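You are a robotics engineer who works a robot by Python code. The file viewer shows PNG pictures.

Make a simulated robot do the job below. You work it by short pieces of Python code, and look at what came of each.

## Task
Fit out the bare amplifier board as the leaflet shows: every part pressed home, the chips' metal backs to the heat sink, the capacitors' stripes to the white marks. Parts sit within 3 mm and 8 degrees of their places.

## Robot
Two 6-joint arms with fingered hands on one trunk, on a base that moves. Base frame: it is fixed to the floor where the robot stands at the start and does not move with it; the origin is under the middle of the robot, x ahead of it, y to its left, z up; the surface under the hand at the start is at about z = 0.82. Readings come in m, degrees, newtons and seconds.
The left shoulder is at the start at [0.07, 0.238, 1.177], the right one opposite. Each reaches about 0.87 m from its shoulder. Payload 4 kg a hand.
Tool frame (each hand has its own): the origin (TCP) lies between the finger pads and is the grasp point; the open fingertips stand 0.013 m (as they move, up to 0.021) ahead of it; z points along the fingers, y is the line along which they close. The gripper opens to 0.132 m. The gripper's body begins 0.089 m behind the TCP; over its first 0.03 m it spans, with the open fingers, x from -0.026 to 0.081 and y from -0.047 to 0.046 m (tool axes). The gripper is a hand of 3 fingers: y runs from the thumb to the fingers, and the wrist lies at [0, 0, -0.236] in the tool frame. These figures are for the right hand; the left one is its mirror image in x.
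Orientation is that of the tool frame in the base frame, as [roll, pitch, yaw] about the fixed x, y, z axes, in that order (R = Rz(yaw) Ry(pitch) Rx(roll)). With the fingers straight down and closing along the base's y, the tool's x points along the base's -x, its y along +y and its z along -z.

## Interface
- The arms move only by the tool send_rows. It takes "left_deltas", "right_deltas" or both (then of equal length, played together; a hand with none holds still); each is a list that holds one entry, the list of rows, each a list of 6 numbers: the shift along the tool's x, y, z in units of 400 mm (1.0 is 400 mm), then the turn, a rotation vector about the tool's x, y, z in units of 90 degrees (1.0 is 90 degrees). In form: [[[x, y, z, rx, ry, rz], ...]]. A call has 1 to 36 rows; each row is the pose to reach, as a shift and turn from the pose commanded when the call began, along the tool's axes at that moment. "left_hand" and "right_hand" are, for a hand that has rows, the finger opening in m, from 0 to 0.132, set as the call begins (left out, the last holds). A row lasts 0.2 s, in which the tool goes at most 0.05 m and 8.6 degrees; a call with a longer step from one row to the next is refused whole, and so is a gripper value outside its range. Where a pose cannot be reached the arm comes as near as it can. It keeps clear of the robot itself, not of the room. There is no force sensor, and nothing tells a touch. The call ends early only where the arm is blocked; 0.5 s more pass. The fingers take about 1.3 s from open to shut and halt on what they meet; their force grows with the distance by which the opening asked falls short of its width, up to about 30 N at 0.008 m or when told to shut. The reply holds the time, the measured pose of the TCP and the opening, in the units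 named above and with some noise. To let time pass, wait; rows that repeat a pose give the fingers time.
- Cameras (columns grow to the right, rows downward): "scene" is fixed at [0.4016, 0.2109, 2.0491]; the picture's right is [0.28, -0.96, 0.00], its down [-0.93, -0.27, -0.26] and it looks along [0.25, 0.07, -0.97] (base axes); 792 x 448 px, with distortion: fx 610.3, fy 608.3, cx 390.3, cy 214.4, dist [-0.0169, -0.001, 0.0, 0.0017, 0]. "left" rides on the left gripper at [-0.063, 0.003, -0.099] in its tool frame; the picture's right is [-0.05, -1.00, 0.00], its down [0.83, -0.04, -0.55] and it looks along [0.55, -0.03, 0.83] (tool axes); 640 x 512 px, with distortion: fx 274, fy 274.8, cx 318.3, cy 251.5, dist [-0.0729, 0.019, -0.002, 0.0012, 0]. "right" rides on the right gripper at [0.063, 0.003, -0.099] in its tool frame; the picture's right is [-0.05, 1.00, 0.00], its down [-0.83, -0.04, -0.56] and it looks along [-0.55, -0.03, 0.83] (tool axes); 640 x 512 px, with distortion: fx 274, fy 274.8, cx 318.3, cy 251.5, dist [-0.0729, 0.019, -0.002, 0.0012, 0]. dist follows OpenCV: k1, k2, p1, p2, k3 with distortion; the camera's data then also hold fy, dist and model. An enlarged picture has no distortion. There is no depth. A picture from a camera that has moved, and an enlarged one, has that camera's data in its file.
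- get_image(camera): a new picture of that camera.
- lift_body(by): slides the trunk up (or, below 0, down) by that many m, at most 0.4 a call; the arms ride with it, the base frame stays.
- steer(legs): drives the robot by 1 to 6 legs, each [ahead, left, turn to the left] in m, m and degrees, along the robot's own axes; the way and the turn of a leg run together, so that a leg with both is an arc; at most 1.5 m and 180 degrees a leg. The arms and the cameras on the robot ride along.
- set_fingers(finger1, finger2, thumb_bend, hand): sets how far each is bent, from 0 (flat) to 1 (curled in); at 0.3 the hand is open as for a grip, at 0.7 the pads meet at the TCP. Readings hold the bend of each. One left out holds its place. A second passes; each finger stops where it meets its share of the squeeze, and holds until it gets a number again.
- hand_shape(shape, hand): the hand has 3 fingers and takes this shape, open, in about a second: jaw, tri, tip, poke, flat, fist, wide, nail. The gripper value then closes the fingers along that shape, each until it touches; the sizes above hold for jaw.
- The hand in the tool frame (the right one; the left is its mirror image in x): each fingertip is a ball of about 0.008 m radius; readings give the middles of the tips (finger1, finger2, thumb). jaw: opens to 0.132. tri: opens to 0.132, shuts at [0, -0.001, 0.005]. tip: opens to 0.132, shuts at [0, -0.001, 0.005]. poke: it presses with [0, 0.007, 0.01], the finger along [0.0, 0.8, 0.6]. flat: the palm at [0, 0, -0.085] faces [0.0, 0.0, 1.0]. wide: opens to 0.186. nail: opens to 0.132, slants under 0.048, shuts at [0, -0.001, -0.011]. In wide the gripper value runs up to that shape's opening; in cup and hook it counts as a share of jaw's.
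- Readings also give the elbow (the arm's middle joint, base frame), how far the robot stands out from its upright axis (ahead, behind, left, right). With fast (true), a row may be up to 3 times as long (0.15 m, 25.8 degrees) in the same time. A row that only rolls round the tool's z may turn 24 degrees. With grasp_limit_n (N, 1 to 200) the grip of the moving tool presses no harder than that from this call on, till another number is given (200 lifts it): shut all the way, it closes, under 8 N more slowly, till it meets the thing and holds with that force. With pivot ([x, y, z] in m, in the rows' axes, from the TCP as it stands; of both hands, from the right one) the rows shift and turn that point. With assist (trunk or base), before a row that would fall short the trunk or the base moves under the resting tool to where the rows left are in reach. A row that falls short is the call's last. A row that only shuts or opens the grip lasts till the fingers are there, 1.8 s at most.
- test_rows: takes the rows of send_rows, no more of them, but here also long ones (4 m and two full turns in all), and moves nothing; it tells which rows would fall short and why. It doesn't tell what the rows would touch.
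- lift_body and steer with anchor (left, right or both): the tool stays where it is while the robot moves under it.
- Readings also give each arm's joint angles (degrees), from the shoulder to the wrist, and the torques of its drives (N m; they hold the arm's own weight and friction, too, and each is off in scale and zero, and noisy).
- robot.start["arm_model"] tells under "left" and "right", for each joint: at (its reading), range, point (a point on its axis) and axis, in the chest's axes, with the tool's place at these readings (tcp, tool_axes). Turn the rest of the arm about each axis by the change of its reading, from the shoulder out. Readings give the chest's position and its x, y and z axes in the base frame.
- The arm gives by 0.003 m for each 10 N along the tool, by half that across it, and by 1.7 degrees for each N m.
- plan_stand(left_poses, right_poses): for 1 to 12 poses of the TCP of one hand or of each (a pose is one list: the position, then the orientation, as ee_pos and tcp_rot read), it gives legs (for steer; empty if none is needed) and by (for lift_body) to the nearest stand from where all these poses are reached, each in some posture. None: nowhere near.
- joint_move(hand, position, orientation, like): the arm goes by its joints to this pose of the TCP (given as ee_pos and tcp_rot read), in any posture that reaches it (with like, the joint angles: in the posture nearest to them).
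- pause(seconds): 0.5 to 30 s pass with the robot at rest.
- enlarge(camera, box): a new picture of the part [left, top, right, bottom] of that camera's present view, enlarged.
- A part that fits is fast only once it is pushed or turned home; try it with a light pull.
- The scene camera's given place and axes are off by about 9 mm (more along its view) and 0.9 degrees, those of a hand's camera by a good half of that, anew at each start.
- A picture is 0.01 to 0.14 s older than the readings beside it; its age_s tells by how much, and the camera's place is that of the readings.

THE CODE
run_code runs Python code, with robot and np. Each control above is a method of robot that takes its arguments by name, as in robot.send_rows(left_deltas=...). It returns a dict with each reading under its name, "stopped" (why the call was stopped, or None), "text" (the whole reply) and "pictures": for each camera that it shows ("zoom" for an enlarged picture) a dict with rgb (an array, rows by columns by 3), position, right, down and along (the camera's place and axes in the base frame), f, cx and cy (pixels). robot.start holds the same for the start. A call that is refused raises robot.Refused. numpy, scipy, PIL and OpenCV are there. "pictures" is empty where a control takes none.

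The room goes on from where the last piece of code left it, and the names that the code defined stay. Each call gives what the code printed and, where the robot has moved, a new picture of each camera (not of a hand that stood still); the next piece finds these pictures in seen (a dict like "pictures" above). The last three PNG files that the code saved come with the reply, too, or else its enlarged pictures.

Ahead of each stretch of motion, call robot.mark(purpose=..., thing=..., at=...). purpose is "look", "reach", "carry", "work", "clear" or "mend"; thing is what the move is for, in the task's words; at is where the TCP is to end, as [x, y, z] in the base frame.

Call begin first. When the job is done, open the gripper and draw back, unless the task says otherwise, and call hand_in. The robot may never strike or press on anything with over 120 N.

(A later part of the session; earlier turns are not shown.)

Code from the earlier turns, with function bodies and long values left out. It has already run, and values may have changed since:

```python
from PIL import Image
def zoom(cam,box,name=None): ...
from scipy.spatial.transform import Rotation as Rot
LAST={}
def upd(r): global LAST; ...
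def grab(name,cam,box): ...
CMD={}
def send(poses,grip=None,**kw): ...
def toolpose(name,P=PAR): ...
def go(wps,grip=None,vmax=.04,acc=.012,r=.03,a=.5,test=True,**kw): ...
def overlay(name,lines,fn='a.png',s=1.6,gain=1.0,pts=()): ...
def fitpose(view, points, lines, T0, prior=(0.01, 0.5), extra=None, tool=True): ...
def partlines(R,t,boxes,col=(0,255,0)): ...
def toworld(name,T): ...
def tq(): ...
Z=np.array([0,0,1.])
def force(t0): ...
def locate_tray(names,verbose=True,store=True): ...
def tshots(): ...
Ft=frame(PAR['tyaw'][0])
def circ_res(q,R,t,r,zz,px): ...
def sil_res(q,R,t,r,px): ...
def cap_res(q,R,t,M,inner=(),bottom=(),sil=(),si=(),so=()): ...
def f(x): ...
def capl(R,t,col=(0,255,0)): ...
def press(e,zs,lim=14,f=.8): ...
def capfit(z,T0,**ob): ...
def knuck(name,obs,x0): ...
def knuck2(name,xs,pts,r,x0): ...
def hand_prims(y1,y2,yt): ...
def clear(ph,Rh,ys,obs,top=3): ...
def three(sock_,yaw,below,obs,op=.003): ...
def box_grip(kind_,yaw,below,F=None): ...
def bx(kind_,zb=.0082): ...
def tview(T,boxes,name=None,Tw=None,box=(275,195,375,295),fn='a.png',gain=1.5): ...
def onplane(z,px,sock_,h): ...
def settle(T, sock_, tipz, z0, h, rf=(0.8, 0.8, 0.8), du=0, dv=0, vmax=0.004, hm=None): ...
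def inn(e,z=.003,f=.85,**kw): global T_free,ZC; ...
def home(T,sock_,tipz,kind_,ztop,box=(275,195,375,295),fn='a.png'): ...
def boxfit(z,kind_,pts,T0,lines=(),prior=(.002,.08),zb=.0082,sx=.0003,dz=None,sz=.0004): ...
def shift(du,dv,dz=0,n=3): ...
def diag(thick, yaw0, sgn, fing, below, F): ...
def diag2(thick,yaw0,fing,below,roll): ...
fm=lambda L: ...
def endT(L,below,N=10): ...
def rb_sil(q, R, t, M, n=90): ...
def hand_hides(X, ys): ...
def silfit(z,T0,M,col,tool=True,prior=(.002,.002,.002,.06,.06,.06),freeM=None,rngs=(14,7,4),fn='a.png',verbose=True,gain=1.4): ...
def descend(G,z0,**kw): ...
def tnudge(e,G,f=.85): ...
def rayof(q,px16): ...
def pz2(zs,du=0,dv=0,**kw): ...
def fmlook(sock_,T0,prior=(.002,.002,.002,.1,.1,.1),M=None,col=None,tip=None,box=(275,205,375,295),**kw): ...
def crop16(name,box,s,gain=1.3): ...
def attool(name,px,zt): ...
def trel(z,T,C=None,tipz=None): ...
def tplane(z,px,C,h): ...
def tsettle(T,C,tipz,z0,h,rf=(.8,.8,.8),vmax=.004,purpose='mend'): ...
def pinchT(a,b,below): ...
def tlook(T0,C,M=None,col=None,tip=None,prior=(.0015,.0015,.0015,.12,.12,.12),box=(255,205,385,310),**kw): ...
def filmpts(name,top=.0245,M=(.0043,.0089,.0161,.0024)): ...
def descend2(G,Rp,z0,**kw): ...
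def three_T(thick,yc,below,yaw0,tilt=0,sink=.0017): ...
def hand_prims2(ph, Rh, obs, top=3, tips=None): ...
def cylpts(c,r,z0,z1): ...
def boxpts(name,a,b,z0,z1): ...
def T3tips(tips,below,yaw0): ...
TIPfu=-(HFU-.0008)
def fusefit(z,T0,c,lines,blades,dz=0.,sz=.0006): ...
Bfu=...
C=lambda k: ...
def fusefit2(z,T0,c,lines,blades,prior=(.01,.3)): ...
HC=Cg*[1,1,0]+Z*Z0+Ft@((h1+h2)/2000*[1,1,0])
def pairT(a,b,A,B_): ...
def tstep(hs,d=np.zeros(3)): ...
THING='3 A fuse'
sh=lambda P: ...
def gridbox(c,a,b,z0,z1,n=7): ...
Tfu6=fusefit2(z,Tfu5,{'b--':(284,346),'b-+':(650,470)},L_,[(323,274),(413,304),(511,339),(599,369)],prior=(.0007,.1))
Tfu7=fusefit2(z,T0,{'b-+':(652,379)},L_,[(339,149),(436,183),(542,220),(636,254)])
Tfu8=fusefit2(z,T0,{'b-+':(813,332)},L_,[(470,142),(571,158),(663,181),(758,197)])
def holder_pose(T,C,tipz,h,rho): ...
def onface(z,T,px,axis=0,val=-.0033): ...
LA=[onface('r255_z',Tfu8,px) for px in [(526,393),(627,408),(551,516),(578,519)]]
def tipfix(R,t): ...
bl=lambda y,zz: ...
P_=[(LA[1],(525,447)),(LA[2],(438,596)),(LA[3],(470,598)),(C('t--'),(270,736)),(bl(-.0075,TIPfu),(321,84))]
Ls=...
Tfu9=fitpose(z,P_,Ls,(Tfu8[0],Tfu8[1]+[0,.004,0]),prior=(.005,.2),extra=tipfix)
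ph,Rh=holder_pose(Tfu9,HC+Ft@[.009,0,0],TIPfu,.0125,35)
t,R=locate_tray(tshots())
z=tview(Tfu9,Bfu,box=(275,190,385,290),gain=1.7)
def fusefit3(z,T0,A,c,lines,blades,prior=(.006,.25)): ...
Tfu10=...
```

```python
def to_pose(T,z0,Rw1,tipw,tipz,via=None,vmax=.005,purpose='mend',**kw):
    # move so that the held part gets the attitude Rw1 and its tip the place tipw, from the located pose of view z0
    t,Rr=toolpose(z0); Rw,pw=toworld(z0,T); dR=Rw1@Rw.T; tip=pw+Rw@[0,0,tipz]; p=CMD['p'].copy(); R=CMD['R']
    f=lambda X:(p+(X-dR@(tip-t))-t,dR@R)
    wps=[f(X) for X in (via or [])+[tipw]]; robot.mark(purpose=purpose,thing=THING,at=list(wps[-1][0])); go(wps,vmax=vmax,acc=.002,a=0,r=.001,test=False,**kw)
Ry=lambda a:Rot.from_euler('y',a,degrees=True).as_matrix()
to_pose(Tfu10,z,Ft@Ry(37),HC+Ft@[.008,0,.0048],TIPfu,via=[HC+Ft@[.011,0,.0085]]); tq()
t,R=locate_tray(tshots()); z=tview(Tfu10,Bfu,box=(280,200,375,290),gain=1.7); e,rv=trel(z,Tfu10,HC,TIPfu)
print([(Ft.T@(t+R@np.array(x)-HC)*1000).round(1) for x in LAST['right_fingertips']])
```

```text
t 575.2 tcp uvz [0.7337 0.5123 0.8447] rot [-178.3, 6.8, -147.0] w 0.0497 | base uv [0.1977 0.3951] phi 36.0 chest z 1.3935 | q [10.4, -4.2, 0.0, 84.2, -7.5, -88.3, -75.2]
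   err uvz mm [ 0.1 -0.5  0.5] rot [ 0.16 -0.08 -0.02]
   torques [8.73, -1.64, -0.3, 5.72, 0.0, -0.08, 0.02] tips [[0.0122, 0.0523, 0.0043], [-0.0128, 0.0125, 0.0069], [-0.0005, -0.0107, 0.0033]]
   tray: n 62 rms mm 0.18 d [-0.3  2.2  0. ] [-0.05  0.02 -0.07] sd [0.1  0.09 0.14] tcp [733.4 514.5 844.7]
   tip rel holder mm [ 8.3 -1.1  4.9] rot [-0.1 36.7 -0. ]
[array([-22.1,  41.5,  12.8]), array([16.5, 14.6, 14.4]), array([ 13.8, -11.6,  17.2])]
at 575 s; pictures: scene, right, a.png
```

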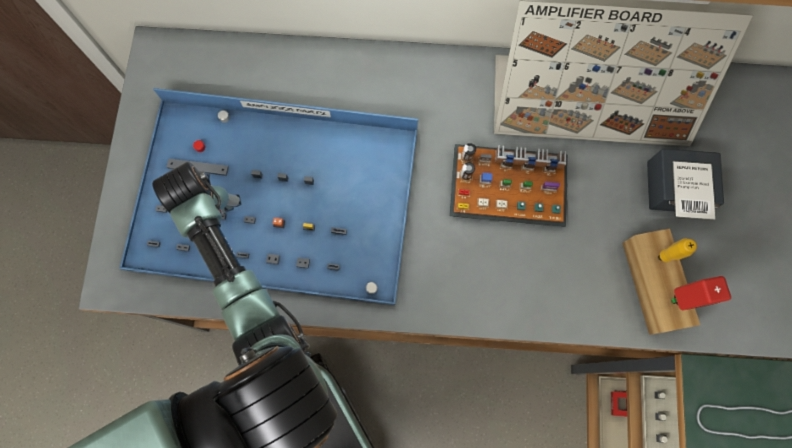

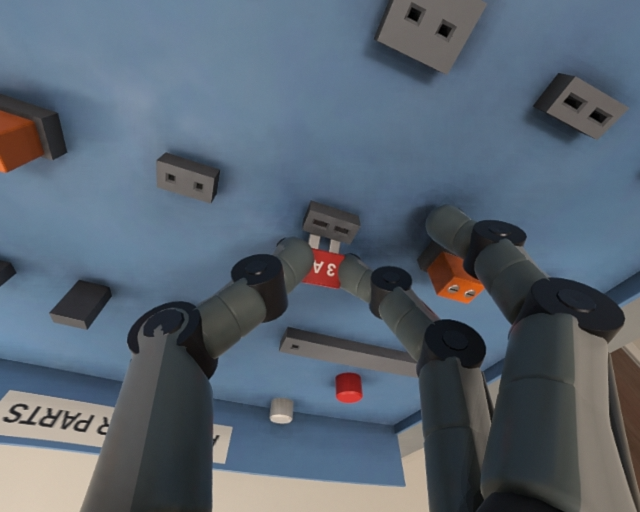

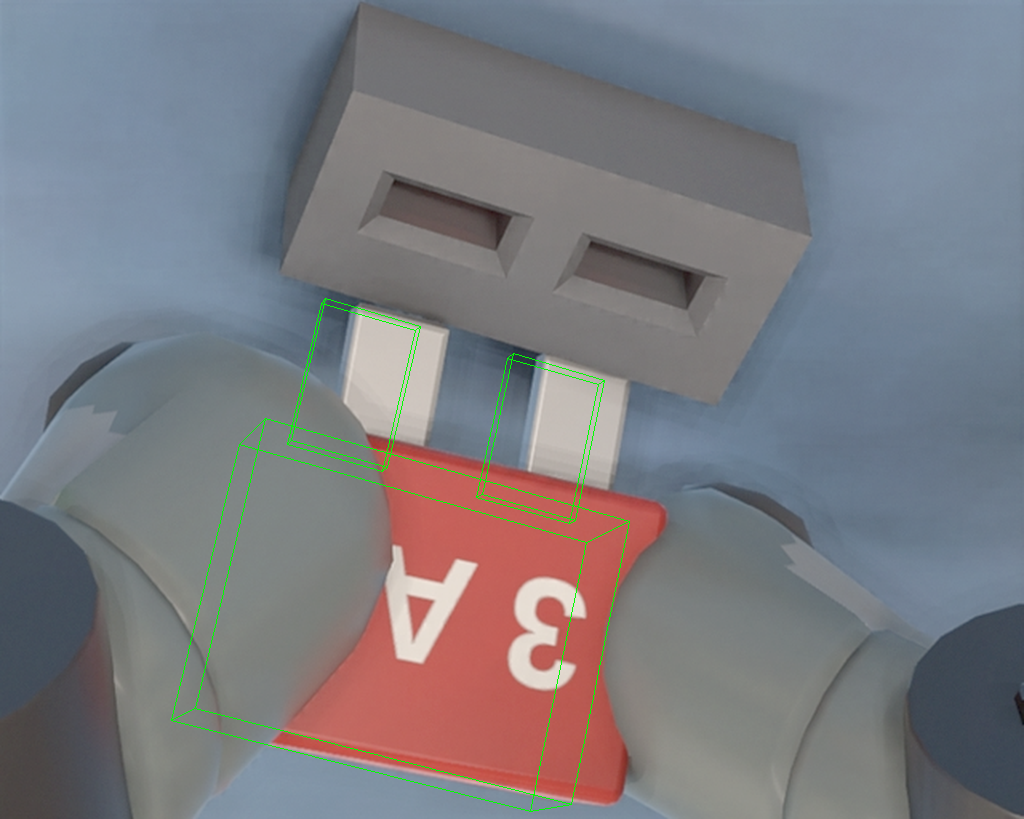

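```python
T_free=list(LAST['right_joint torques']); p=CMD['p'].copy(); R_=CMD['R']
rows=[(p+Ft@[du/1000,0,dz/1000],R_) for du,dz in zip((-1.5,-3,-4.4,-5.8,-7.1,-8.3,-9.3,-10.0),(0,.1,.5,1.0,1.5,1.8,2.0,2.1))]
robot.mark(purpose='mend',thing=THING,at=list(rows[-1][0])); send(rows); force(T_free); tq()
t,R=locate_tray(tshots()); z=tview(Tfu10,[],box=(285,215,370,295),gain=1.7)
print([(Ft.T@(t+R@np.array(x)-HC)*1000).round(1) for x in LAST['right_fingertips']])
```

```text
t 576.9 tcp uvz [0.7263 0.5142 0.8485] rot [-178.4, 6.8, -146.8] w 0.0493 | base uv [0.1978 0.3951] phi 36.0 chest z 1.3942 | q [9.3, -5.1, 0.0, 86.0, -8.2, -89.1, -75.3]
   err uvz mm [2.7 1.2 2.2] rot [ 0.25 -0.05  0.19]
   hand pushes with uvz N [-3.8 -0.2 -0.6]
   torques [6.47, -3.65, -0.29, 4.83, 0.27, -0.78, 0.04] tips [[0.0122, 0.0523, 0.0043], [-0.0128, 0.0125, 0.0069], [-0.0005, -0.0107, 0.0033]]
   tray: n 84 rms mm 0.15 d [-0.6  1.  -1.1] [-0.01  0.01 -0.25] sd [0.08 0.09 0.1 ] tcp [725.7 515.3 847.4]
[array([-29.9,  42.1,  15.7]), array([ 8.7, 15.2, 17.1]), array([  6.1, -11. ,  19.9])]
at 577 s; pictures: scene, right, a.png
```

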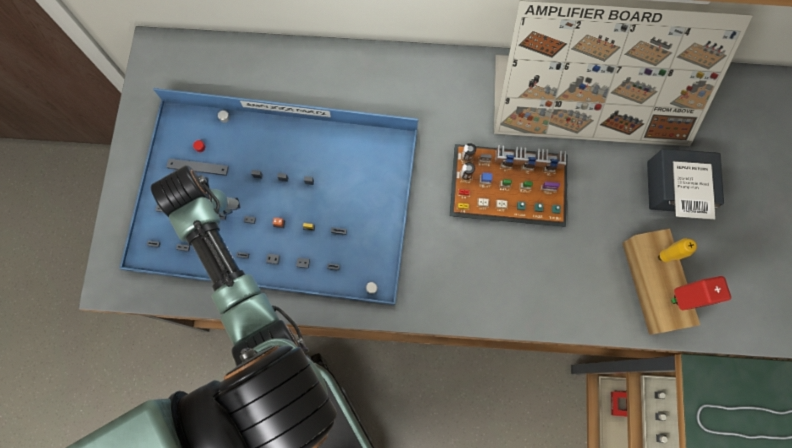

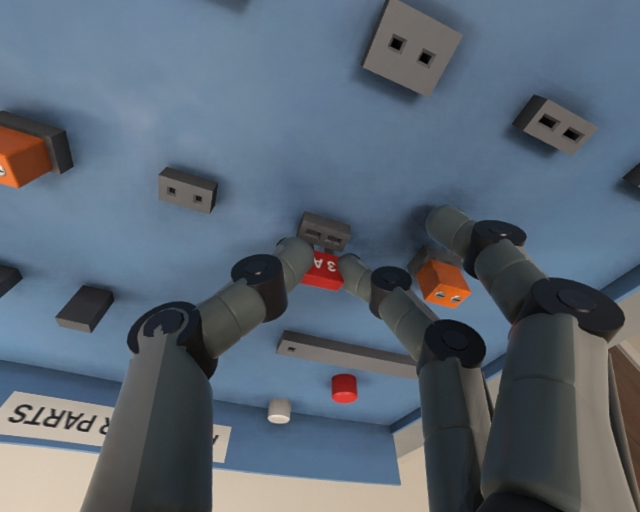

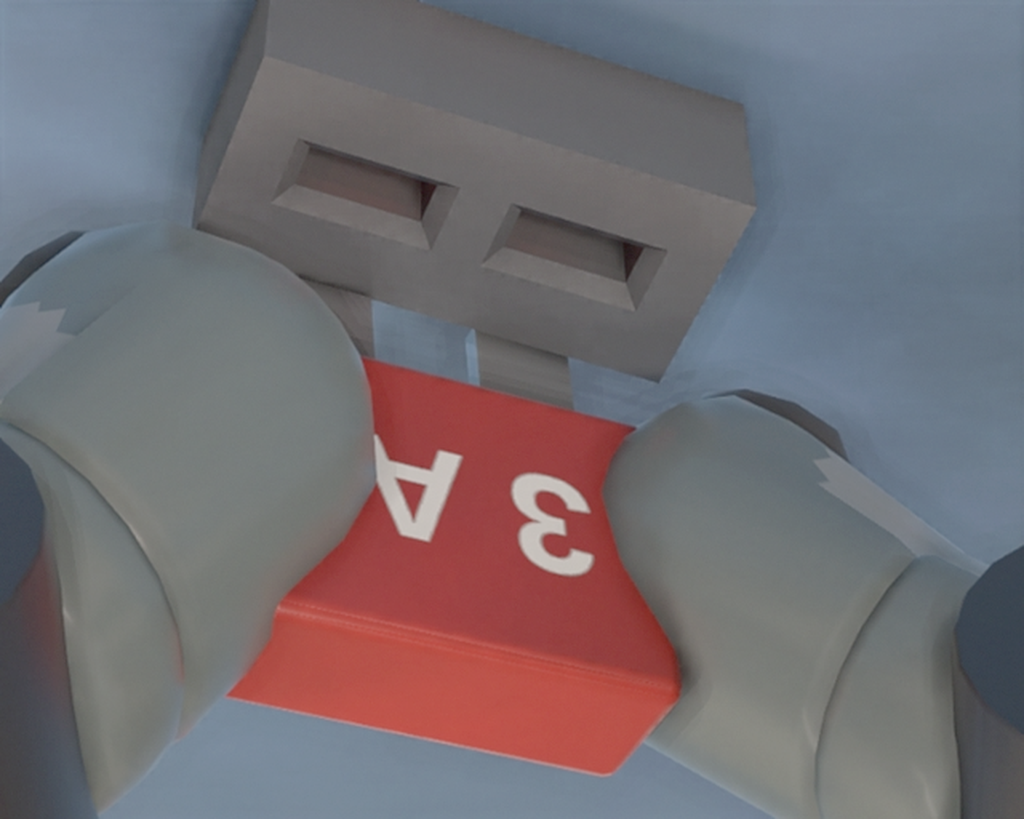

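```python
T0=(Tfu10[0]@Ry(-30),Tfu10[1]+[.004,.002,-.002])
Tfu11=fusefit3(z,T0,[None,(462,456),(401,534),(430,543)],{'t-+':(682,695),'t++':(610,776)},[('b--','b-+',[(366,357),(630,427)]),('t--','t-+',[(285,605),(660,687)]),('t+-','t++',[(232,696),(590,773)])],[None]*4)
e,rv=trel(z,Tfu11,HC,TIPfu)
p=CMD['p'].copy(); rows=[(p+Ft@[du/1000,0,dz/1000],CMD['R']) for du,dz in zip((1.5,2.8,3.2,2.5,1),(0,.8,3,5.5,6.5))]
robot.mark(purpose='mend',thing=THING,at=list(rows[-1][0])); send(rows); tq()
t,R=locate_tray(tshots()); z=tview(Tfu11,Bfu,box=(285,205,370,290),gain=1.7); e,rv=trel(z,Tfu11,HC,TIPfu)
```

```text
res [-0.3  2.4 -1.1  3.8 -1.2  2.6  1.6 -1.5 -0.9  0.2  2.1  1.   3.2  0.5  0.8  0.2 -0.   0.4 -0.3  0.6  0.1  0.3  0.2  0.4]
t mm [-8.2  0.2 -4.8] sd [0.3 0.1 0.4] rot sd [0.7 0.4 0.5]
[[-0.85 -0.46 -0.25]
 [-0.49  0.87  0.06]
 [ 0.19  0.17 -0.97]] [array([-41. ,  37.5, -10.9]), array([ 0.2, 14.9, -9.4]), array([  0.4, -11.6, -10.5])]
   tip rel holder mm [ 5.8 -1.   7.1] rot [-8.   4.9 -6.3]
t 578.2 tcp uvz [0.7251 0.5139 0.8548] rot [-178.4, 6.5, -146.8] w 0.0495 | base uv [0.1977 0.3951] phi 36.0 chest z 1.3941 | q [9.5, -5.1, 0.0, 87.0, -8.2, -90.5, -75.5]
   err uvz mm [0.5 0.9 2. ] rot [0.14 0.23 0.19]
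   torques [8.53, -2.57, -0.42, 5.93, -0.14, -0.07, 0.04] tips [[0.0122, 0.0523, 0.0043], [-0.0128, 0.0125, 0.0069], [-0.0005, -0.0107, 0.0033]]
   tray: n 96 rms mm 0.15 d [-0.5  1.3 -0.8] [-0.01 -0.   -0.23] sd [0.08 0.09 0.09] tcp [724.7 515.1 854. ]
   tip rel holder mm [ 4.7 -1.2 13.6] rot [-8.1  5.2 -6.3]
at 578 s; pictures: scene, right, a.png
```

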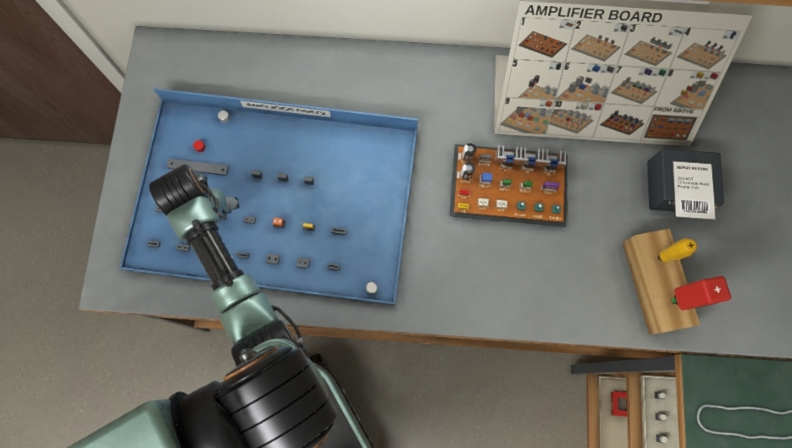

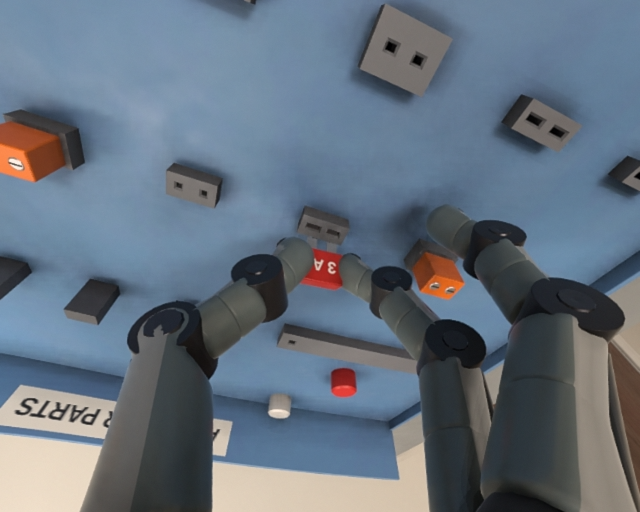

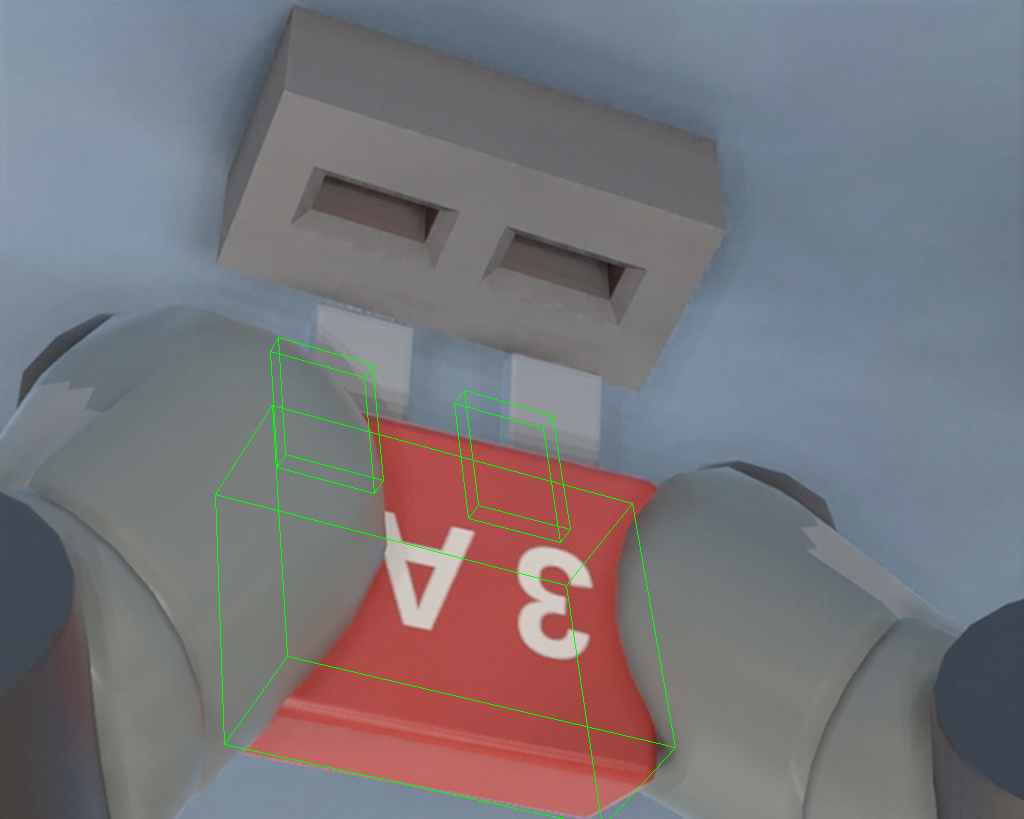

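```python
Tfu12=fusefit3(z,Tfu6,[None,(475,528),(402,624),(430,631)],{'b-+':(658,485)},[('b--','b-+',[(365,411),(640,480)]),('t--','t-+',[(292,703),(640,773)]),('t+-','t++',[(247,754),(580,816)])],[(318,305),(413,328),(512,352),(602,375)])
e,rv=trel(z,Tfu12,HC,TIPfu); overlay(z,partlines(*toworld(z,Tfu12),Bfu),'a.png',gain=1.7)
for rho in (10,14,18):
    ph,Rh=holder_pose(Tfu12,HC,TIPfu,.003,rho); print(rho,[(Ft.T@(ph+Rh@np.array(x)-HC)*1000).round(1) for x in LAST['right_fingertips']])
```

```text
res [ 0.3  3.6 -0.7  1.7 -0.9  0.9  2.2  0.5 -0.4 -1.4  0.6 -0.6 -1.5 -0.6 -0.3 -0.3 -1.5 -0.3  2.8  2.5  0.8 -0.5 -0.2 -0.1 -0.3  0.3  0.4 -0.1  1.
 -0.5]
t mm [-10.2  -0.3  -3.3] sd [0.3 0.1 0.4] rot sd [0.3 0.4 0.4]
[[-0.79 -0.41 -0.45]
 [-0.43  0.9  -0.07]
 [ 0.43  0.14 -0.89]] [array([-36.9,  39.3, -20.5]), array([ 1. , 14. , -8.8]), array([ -0.5, -12.4,  -9.5])]
   tip rel holder mm [ 1.8  0.  13.4] rot [-6.1 19.5 -3.3]
10 [array([-36.1,  39.3,  10.7]), array([ 3.2, 14. , 15.6]), array([  1.7, -12.4,  15.2])]
14 [array([-35.5,  39.3,  13.2]), array([ 4.1, 14. , 15.4]), array([  2.5, -12.4,  15. ])]
18 [array([-34.7,  39.3,  15.7]), array([ 5. , 14. , 15.1]), array([  3.4, -12.4,  14.8])]
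at 578 s; pictures: a.png
```

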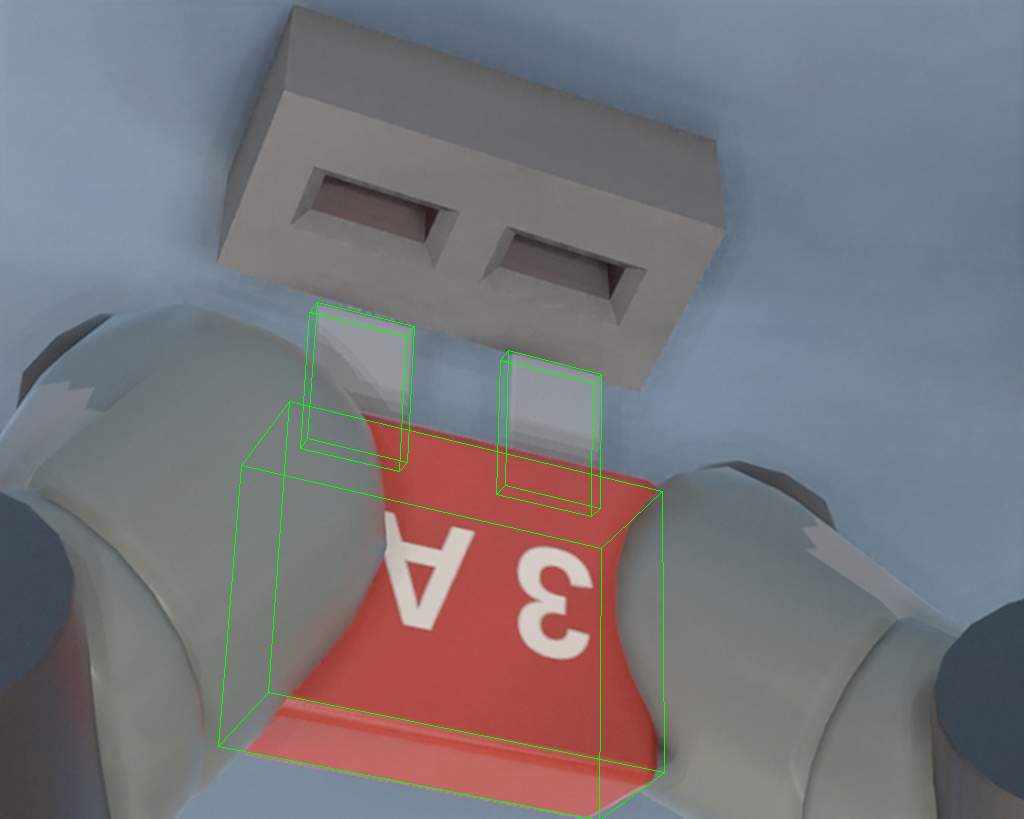

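```python
to_pose(Tfu12,z,Ft@Ry(9),HC+Ft@[0,0,.0092],TIPfu,via=[HC+Ft@[.0005,0,.012]]); tq()
t,R=locate_tray(tshots()); z=tview(Tfu12,Bfu,box=(290,210,365,280),gain=1.7); e,rv=trel(z,Tfu12,HC,TIPfu)
print([(Ft.T@(t+R@np.array(x)-HC)*1000).round(1) for x in LAST['right_fingertips']])
```

```text
t 579.5 tcp uvz [0.7199 0.5096 0.8488] rot [-179.6, 18.9, -144.1] w 0.0495 | base uv [0.1978 0.3951] phi 36.0 chest z 1.3941 | q [-0.7, -6.8, 0.0, 95.7, -10.7, -76.4, -78.7]
   err uvz mm [-0.1 -1.6  1. ] rot [-0.04 -0.1   0.32]
   torques [7.11, -2.78, -0.41, 5.97, -0.11, 0.1, 0.06] tips [[0.0122, 0.0523, 0.0043], [-0.0128, 0.0125, 0.0069], [-0.0005, -0.0107, 0.0033]]
   tray: n 78 rms mm 0.15 d [ 0.1  3.3 -0.2] [ 0.01  0.   -0.1 ] sd [0.1  0.09 0.08] tcp [720.  512.9 848.6]
   tip rel holder mm [ 0.  -0.4  8.8] rot [-0.2  8.7  0.2]
[array([-36.4,  38.8,  15.6]), array([ 2.9, 13.6, 21.5]), array([  1.5, -12.8,  21.1])]
at 580 s; pictures: scene, right, a.png
```

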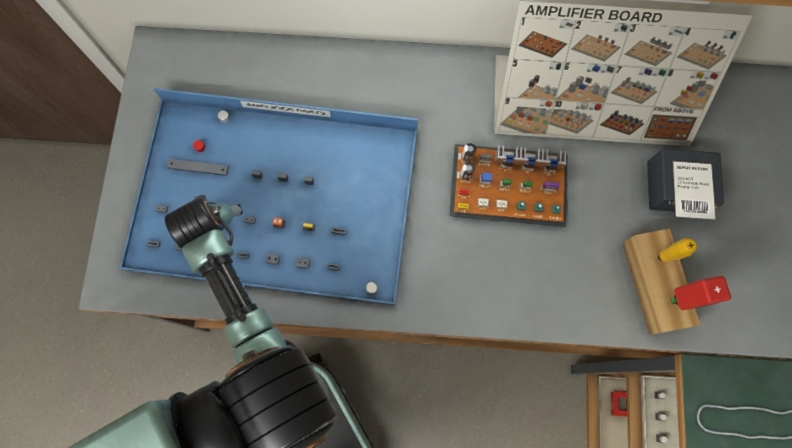

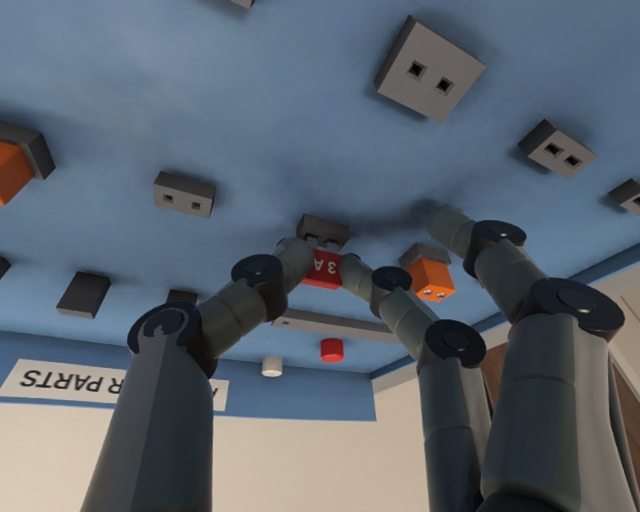

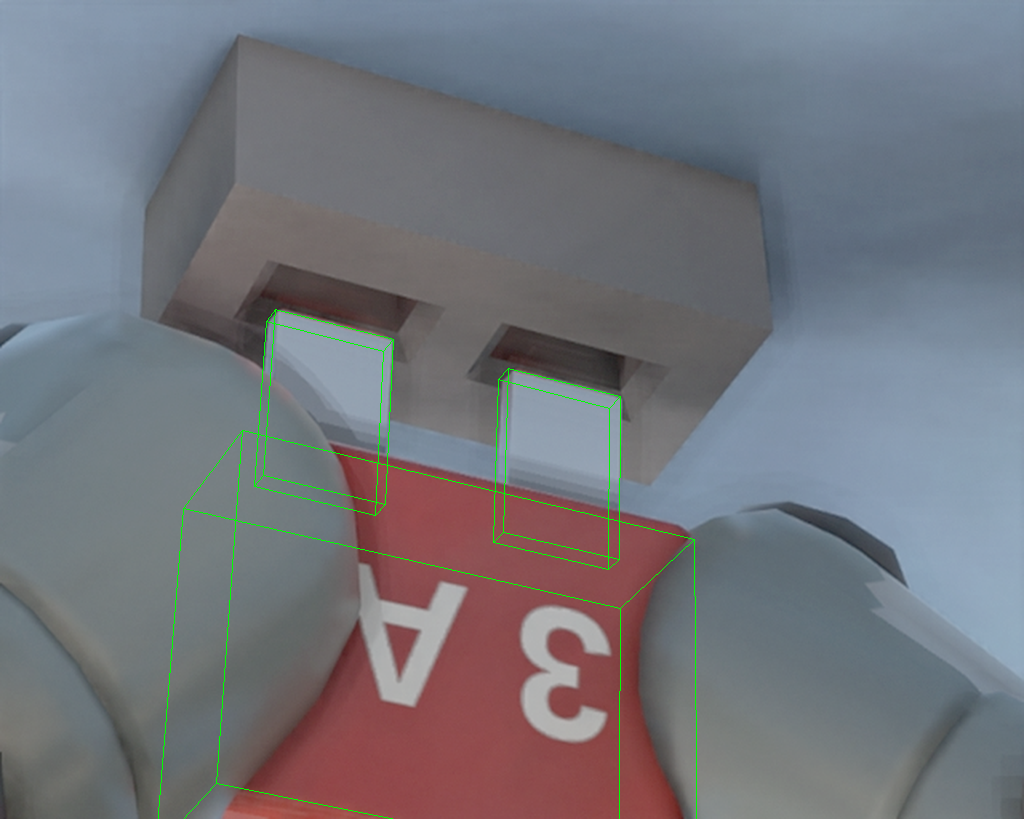

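```python
T_free=list(LAST['right_joint torques']); p=CMD['p'].copy()
rows=[(p+Ft@np.array([du,dv,dz])/1000,CMD['R']) for du,dv,dz in ((0,.3,-1.2),(-.1,.3,-2.4),(-.5,.3,-3.5),(-1.1,.3,-4.5),(-1.6,.3,-5.2))]
robot.mark(purpose='mend',thing=THING,at=list(rows[-1][0])); send(rows); force(T_free); tq()
t,R=locate_tray(tshots()); z=tview(Tfu12,Bfu,box=(285,212,370,292),gain=1.7); e,rv=trel(z,Tfu12,HC,TIPfu)
print([(Ft.T@(t+R@np.array(x)-HC)*1000).round(1) for x in LAST['right_fingertips']])
```

```text
t 580.8 tcp uvz [0.7198 0.5132 0.8453] rot [-179.6, 19.2, -144.2] w 0.0497 | base uv [0.1978 0.3951] phi 36.0 chest z 1.3943 | q [-0.8, -6.9, 0.0, 95.0, -10.9, -75.4, -78.6]
   err uvz mm [1.4 1.7 2.7] rot [ 0.08 -0.37  0.22]
   hand pushes with uvz N [-0.9  0.9 -5.8]
   torques [3.88, -3.46, -0.4, 3.83, 0.24, -0.25, 0.09] tips [[0.0122, 0.0523, 0.0043], [-0.0128, 0.0125, 0.0069], [-0.0005, -0.0107, 0.0033]]
   tray: n 70 rms mm 0.15 d [-0.4  0.2 -0. ] [-0.04  0.   -0.07] sd [0.09 0.09 0.07] tcp [719.5 513.5 845.3]
   tip rel holder mm [-0.5  0.1  5.5] rot [-0.1  8.4  0.1]
[array([-36.9,  39.3,  12.2]), array([ 2.4, 14.1, 18.3]), array([  0.9, -12.3,  17.8])]
at 581 s; pictures: scene, right, a.png
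```

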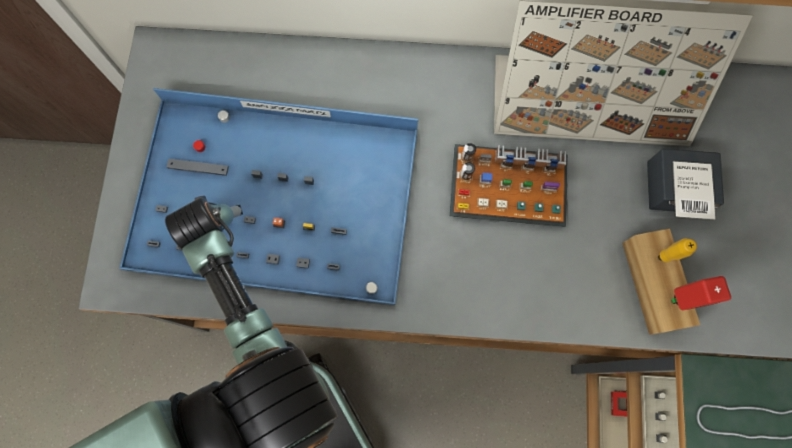

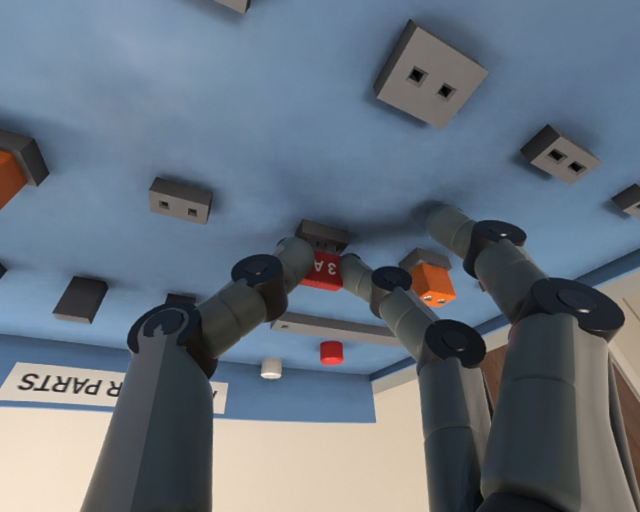

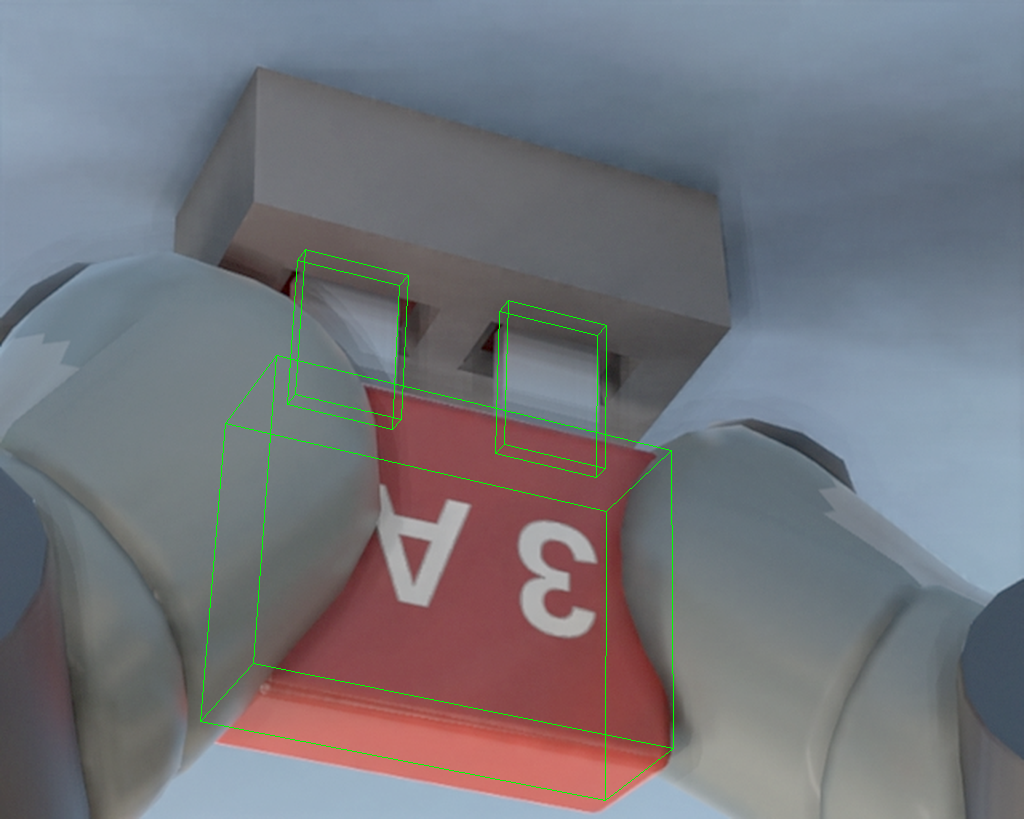

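```python
grab('zz','right',[295,222,350,266]); overlay('zz',[],'a.png',gain=2.2)
grab('zy','right',[405,185,495,257]); overlay('zy',[],'b.png',gain=2.0)
p=zoom('scene',[195,190,265,235]); Image.fromarray(p['rgb']).save('c.png')
```

```text
at 581 s; pictures: a.png, b.png, c.png
```

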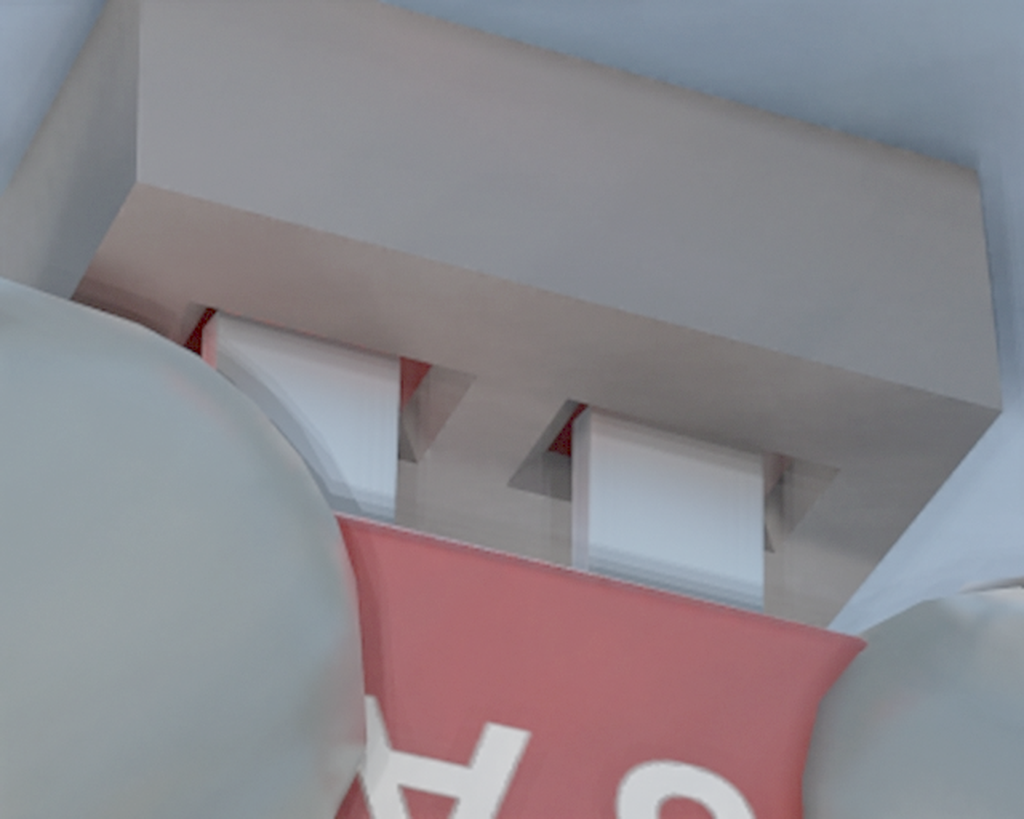

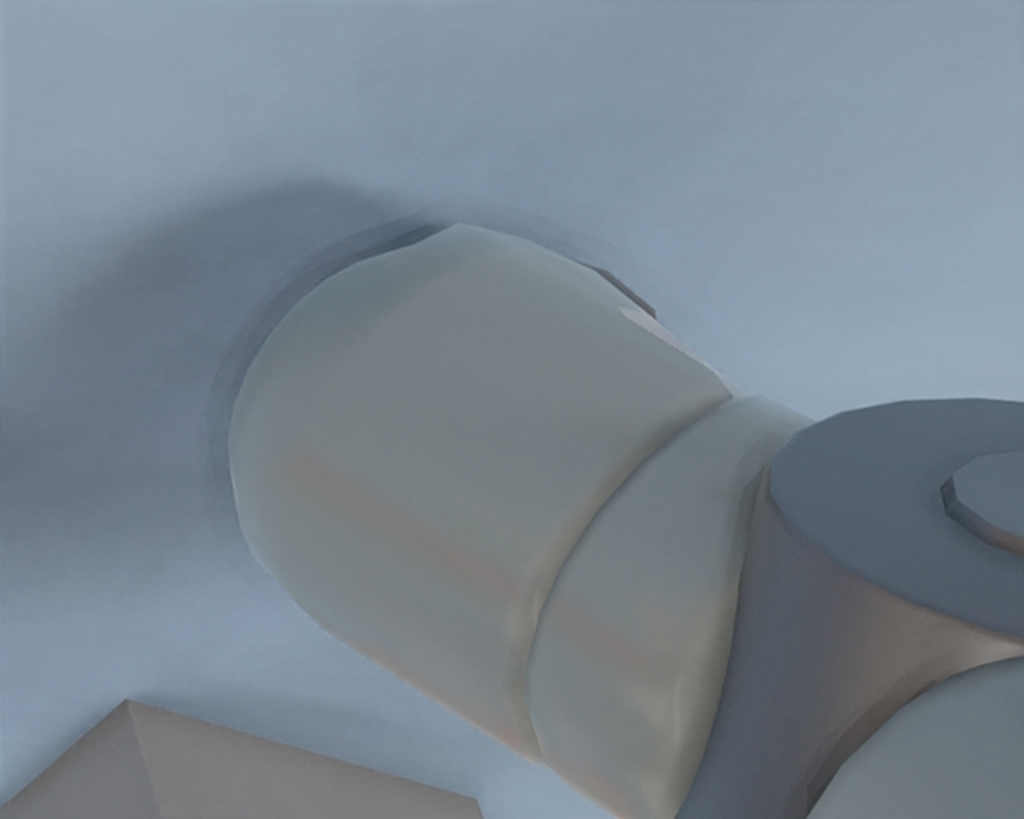

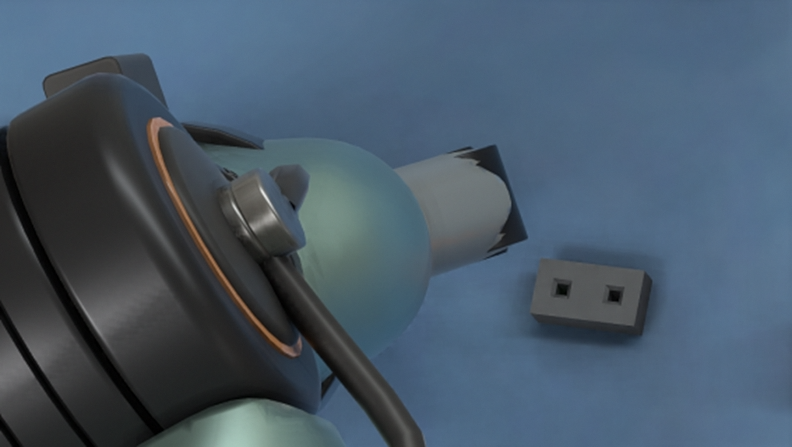

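```python
p=CMD['p'].copy()
rows=[(p+Ft@np.array([du,dv,dz])/1000,CMD['R']) for du,dv,dz in ((.5,-.3,1.6),(1.4,-.4,2.2),(1.6,-.4,1.2),(1.5,-.4,.2),(1.3,-.4,-.3))]
send(rows); force(T_free); tq()
t,R=locate_tray(tshots()); z=tview(Tfu12,Bfu,box=(285,212,370,292),gain=1.7); e,rv=trel(z,Tfu12,HC,TIPfu)
print([(Ft.T@(t+R@np.array(x)-HC)*1000).round(1) for x in LAST['right_fingertips']])
```

```text
t 581.8 tcp uvz [0.7206 0.513  0.8453] rot [-179.7, 19.1, -144.1] w 0.0492 | base uv [0.1977 0.3951] phi 36.0 chest z 1.3943 | q [-0.6, -6.6, 0.0, 94.8, -10.6, -75.5, -78.5]
   err uvz mm [0.9 2.  3. ] rot [ 0.13 -0.24  0.36]
   hand pushes with uvz N [ 0.5  0.1 -6. ]
   torques [4.89, -2.2, -0.32, 3.74, 0.03, -0.28, 0.07] tips [[0.0122, 0.0523, 0.0043], [-0.0128, 0.0125, 0.0069], [0.0001, -0.0097, 0.0032]]
   tray: n 69 rms mm 0.15 d [ 0.2  0.  -0.6] [-0.02  0.01 -0.13] sd [0.1  0.1  0.08] tcp [720.8 513.1 844.7]
   tip rel holder mm [ 0.9 -0.3  5. ] rot [-0.   8.5  0.2]
[array([-35.6,  38.9,  11.8]), array([ 3.7, 13.8, 17.7]), array([  1.3, -12.1,  17.1])]
at 582 s; pictures: scene, a.png
```

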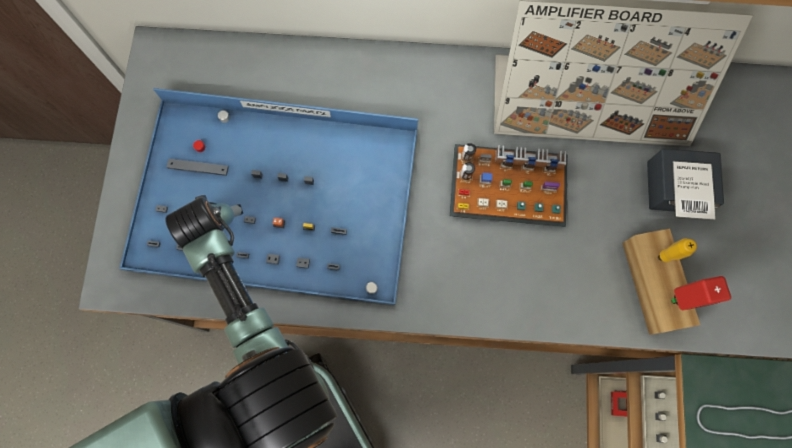

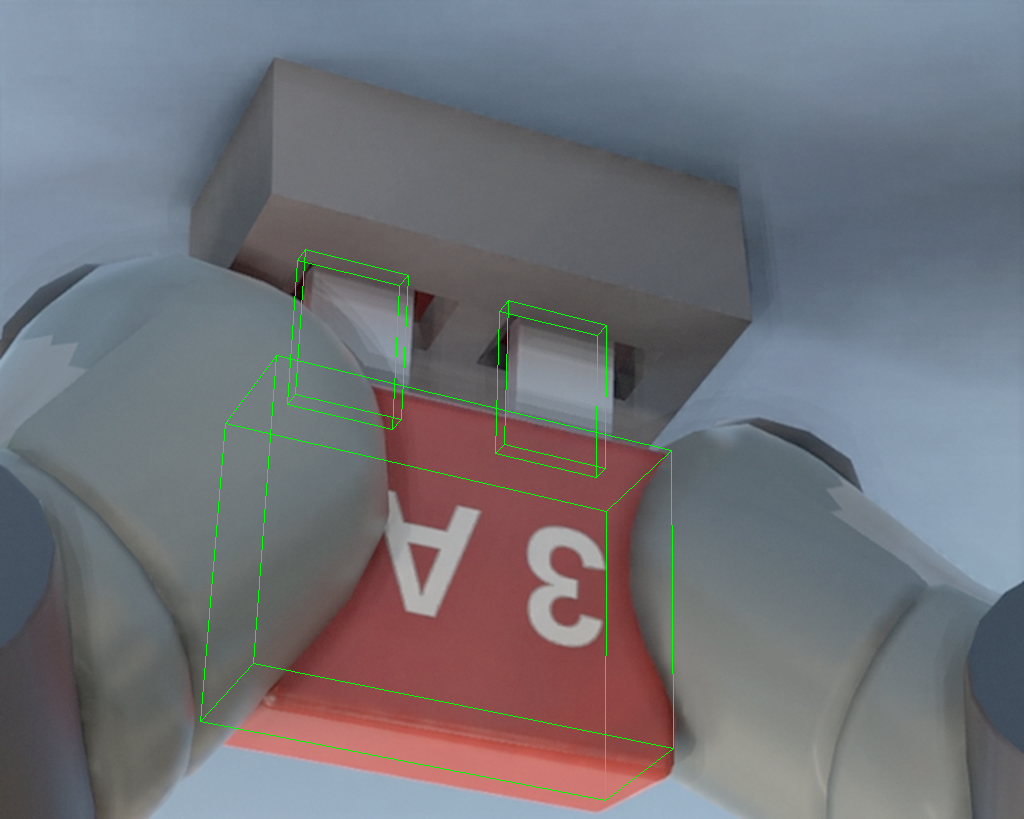

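```python
P_=[(LA[1],(481,509)),(LA[2],(406,610)),(LA[3],(435,617)),(C('t++'),(599,813))]
bll=lambda y,pp:[(bl(y,TIPfu),bl(y,-.0143),px) for px in pp]
Ls=bll(-.0025,[(413,300),(410,385)])+bll(.0025,[(517,325),(515,410)])+bll(.0075,[(614,345),(613,430)])+[(C('b--'),C('b-+'),px) for px in [(376,386),(650,447)]]+[(C('t--'),C('t-+'),px) for px in [(285,698),(650,756)]]+[(C('t+-'),C('t++'),px) for px in [(228,744),(590,810)]]
Tfu13=fitpose(z,P_,Ls,Tfu12,prior=(.002,.1),extra=tipfix); trel(z,Tfu13,HC,TIPfu); print([(Tfu13[0].T@(np.array(x)-Tfu13[1])*1000).round(1) for x in LAST['right_fingertips']])
Rw,pw=toworld(z,Tfu13)
for y in (-.0075,-.0025,.0025,.0075): print((Ft.T@(pw+Rw@[0,y,TIPfu]-HC)*1000).round(1))
t,R=toolpose(z); L=partlines(Rw,pw,Bfu)+partlines(Ft,HC,[(-.0055,.0055,-.0115,.0115,0,.0077)],(255,255,0))
grab(z,'right',[265,205,345,275]); overlay(z,L,'a.png',gain=2.0,pts=[t+R@np.array(x) for x in LAST['right_fingertips']])
```

```text
res [ 0.9  1.4 -1.   2.2 -1.   1.4  3.3 -1.1  0.5  0.2 -1.1 -1.3 -0.8 -0.7  1.9 -0.3  2.9 -3.1  1.6  1.  -0.2  0.1 -0.4  0.1  0.6  0.3  1.1 -0.2]
t mm [-10.5  -0.1  -4. ] sd [0.3 0.1 0.3] rot sd [0.3 0.5 0.4]
   tip rel holder mm [-0.3 -0.5  6. ] rot [-1.5 11.4 -1.8]
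[array([-37.1,  38.2, -22.3]), array([ 1.1, 14. , -9.2]), array([ -0.2, -11.8, -10.9])]
[-0.5 -8.   6.2]
[-0.4 -3.   6.1]
[-0.2  2.   5.9]
[-0.1  7.   5.8]
at 582 s; pictures: a.png
```

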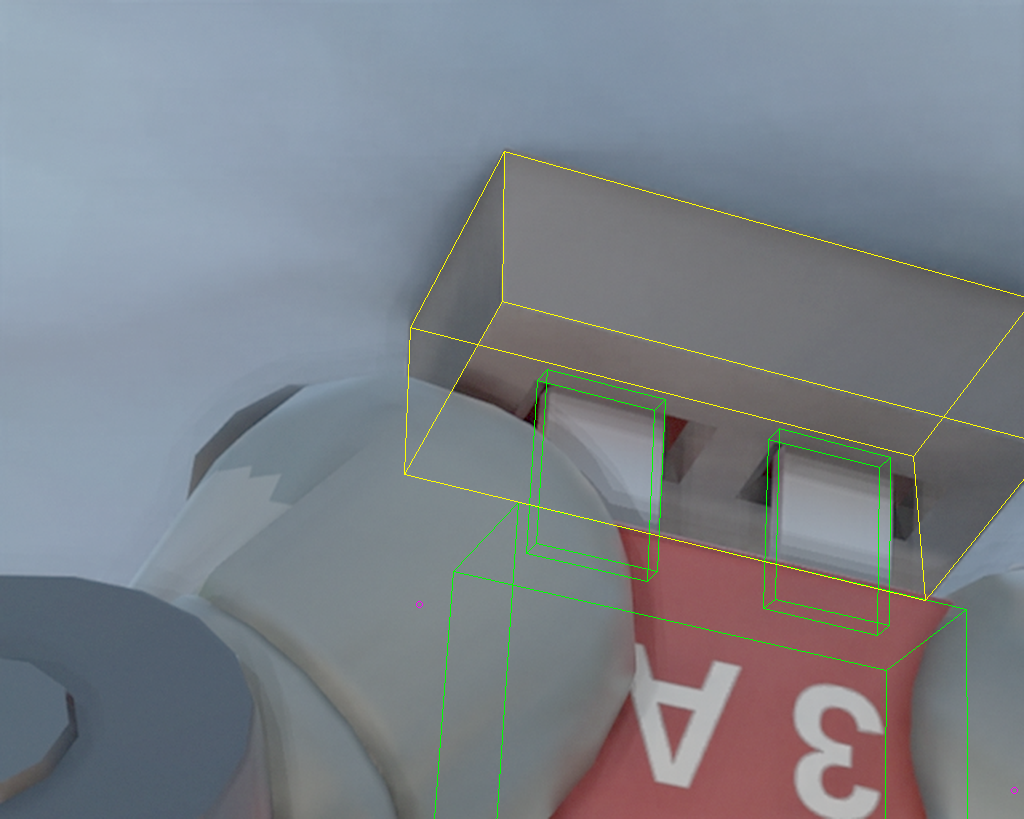

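```python
p=CMD['p'].copy(); R_=CMD['R'].copy(); t,R=toolpose(z); piv=HC+Z*.006; rows=[]
for k,(du,dv,dz,a) in enumerate(((-.6,.2,.4,-.7),(-1.2,.4,.5,-1.4),(-1.8,.5,.5,-2),(-2.3,.5,.3,-2),(-2.4,.5,-.3,-2))):
    dR=Ft@Ry(a)@Ft.T; rows.append((p+(dR@(t-piv)+piv-t)+Ft@np.array([du,dv,dz])/1000,dR@R_))
send(rows); force(T_free); tq()
t,R=locate_tray(tshots()); z=tview(Tfu13,Bfu,box=(285,212,370,292),gain=1.7); e,rv=trel(z,Tfu13,HC,TIPfu)
print([(Ft.T@(t+R@np.array(x)-HC)*1000).round(1) for x in LAST['right_fingertips']])
```

```text
t 582.9 tcp uvz [0.7187 0.5117 0.8438] rot [-179.0, 20.5, -143.9] w 0.0492 | base uv [0.1978 0.3951] phi 36.0 chest z 1.3942 | q [-1.8, -7.6, 0.0, 95.5, -12.5, -73.5, -78.6]
   err uvz mm [1.9 0.  1.9] rot [0.15 0.21 0.32]
   hand pushes with uvz N [-0.8  0.4 -3.5]
   torques [4.54, -3.49, -0.45, 4.67, 0.04, -0.1, 0.07] tips [[0.0122, 0.0523, 0.0043], [-0.0128, 0.0125, 0.0069], [0.0001, -0.0097, 0.0032]]
   tray: n 62 rms mm 0.14 d [-0.1  1.5 -0.5] [-0.03 -0.07 -0.13] sd [0.09 0.09 0.07] tcp [718.6 513.2 843.3]
   tip rel holder mm [-2.1 -0.4  4.6] rot [-1.4  9.8 -1.9]
[array([-37.5,  39.1,   9.4]), array([ 1.6, 13.9, 16.4]), array([ -0.8, -12. ,  15.8])]
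at 583 s; pictures: scene, a.png
```

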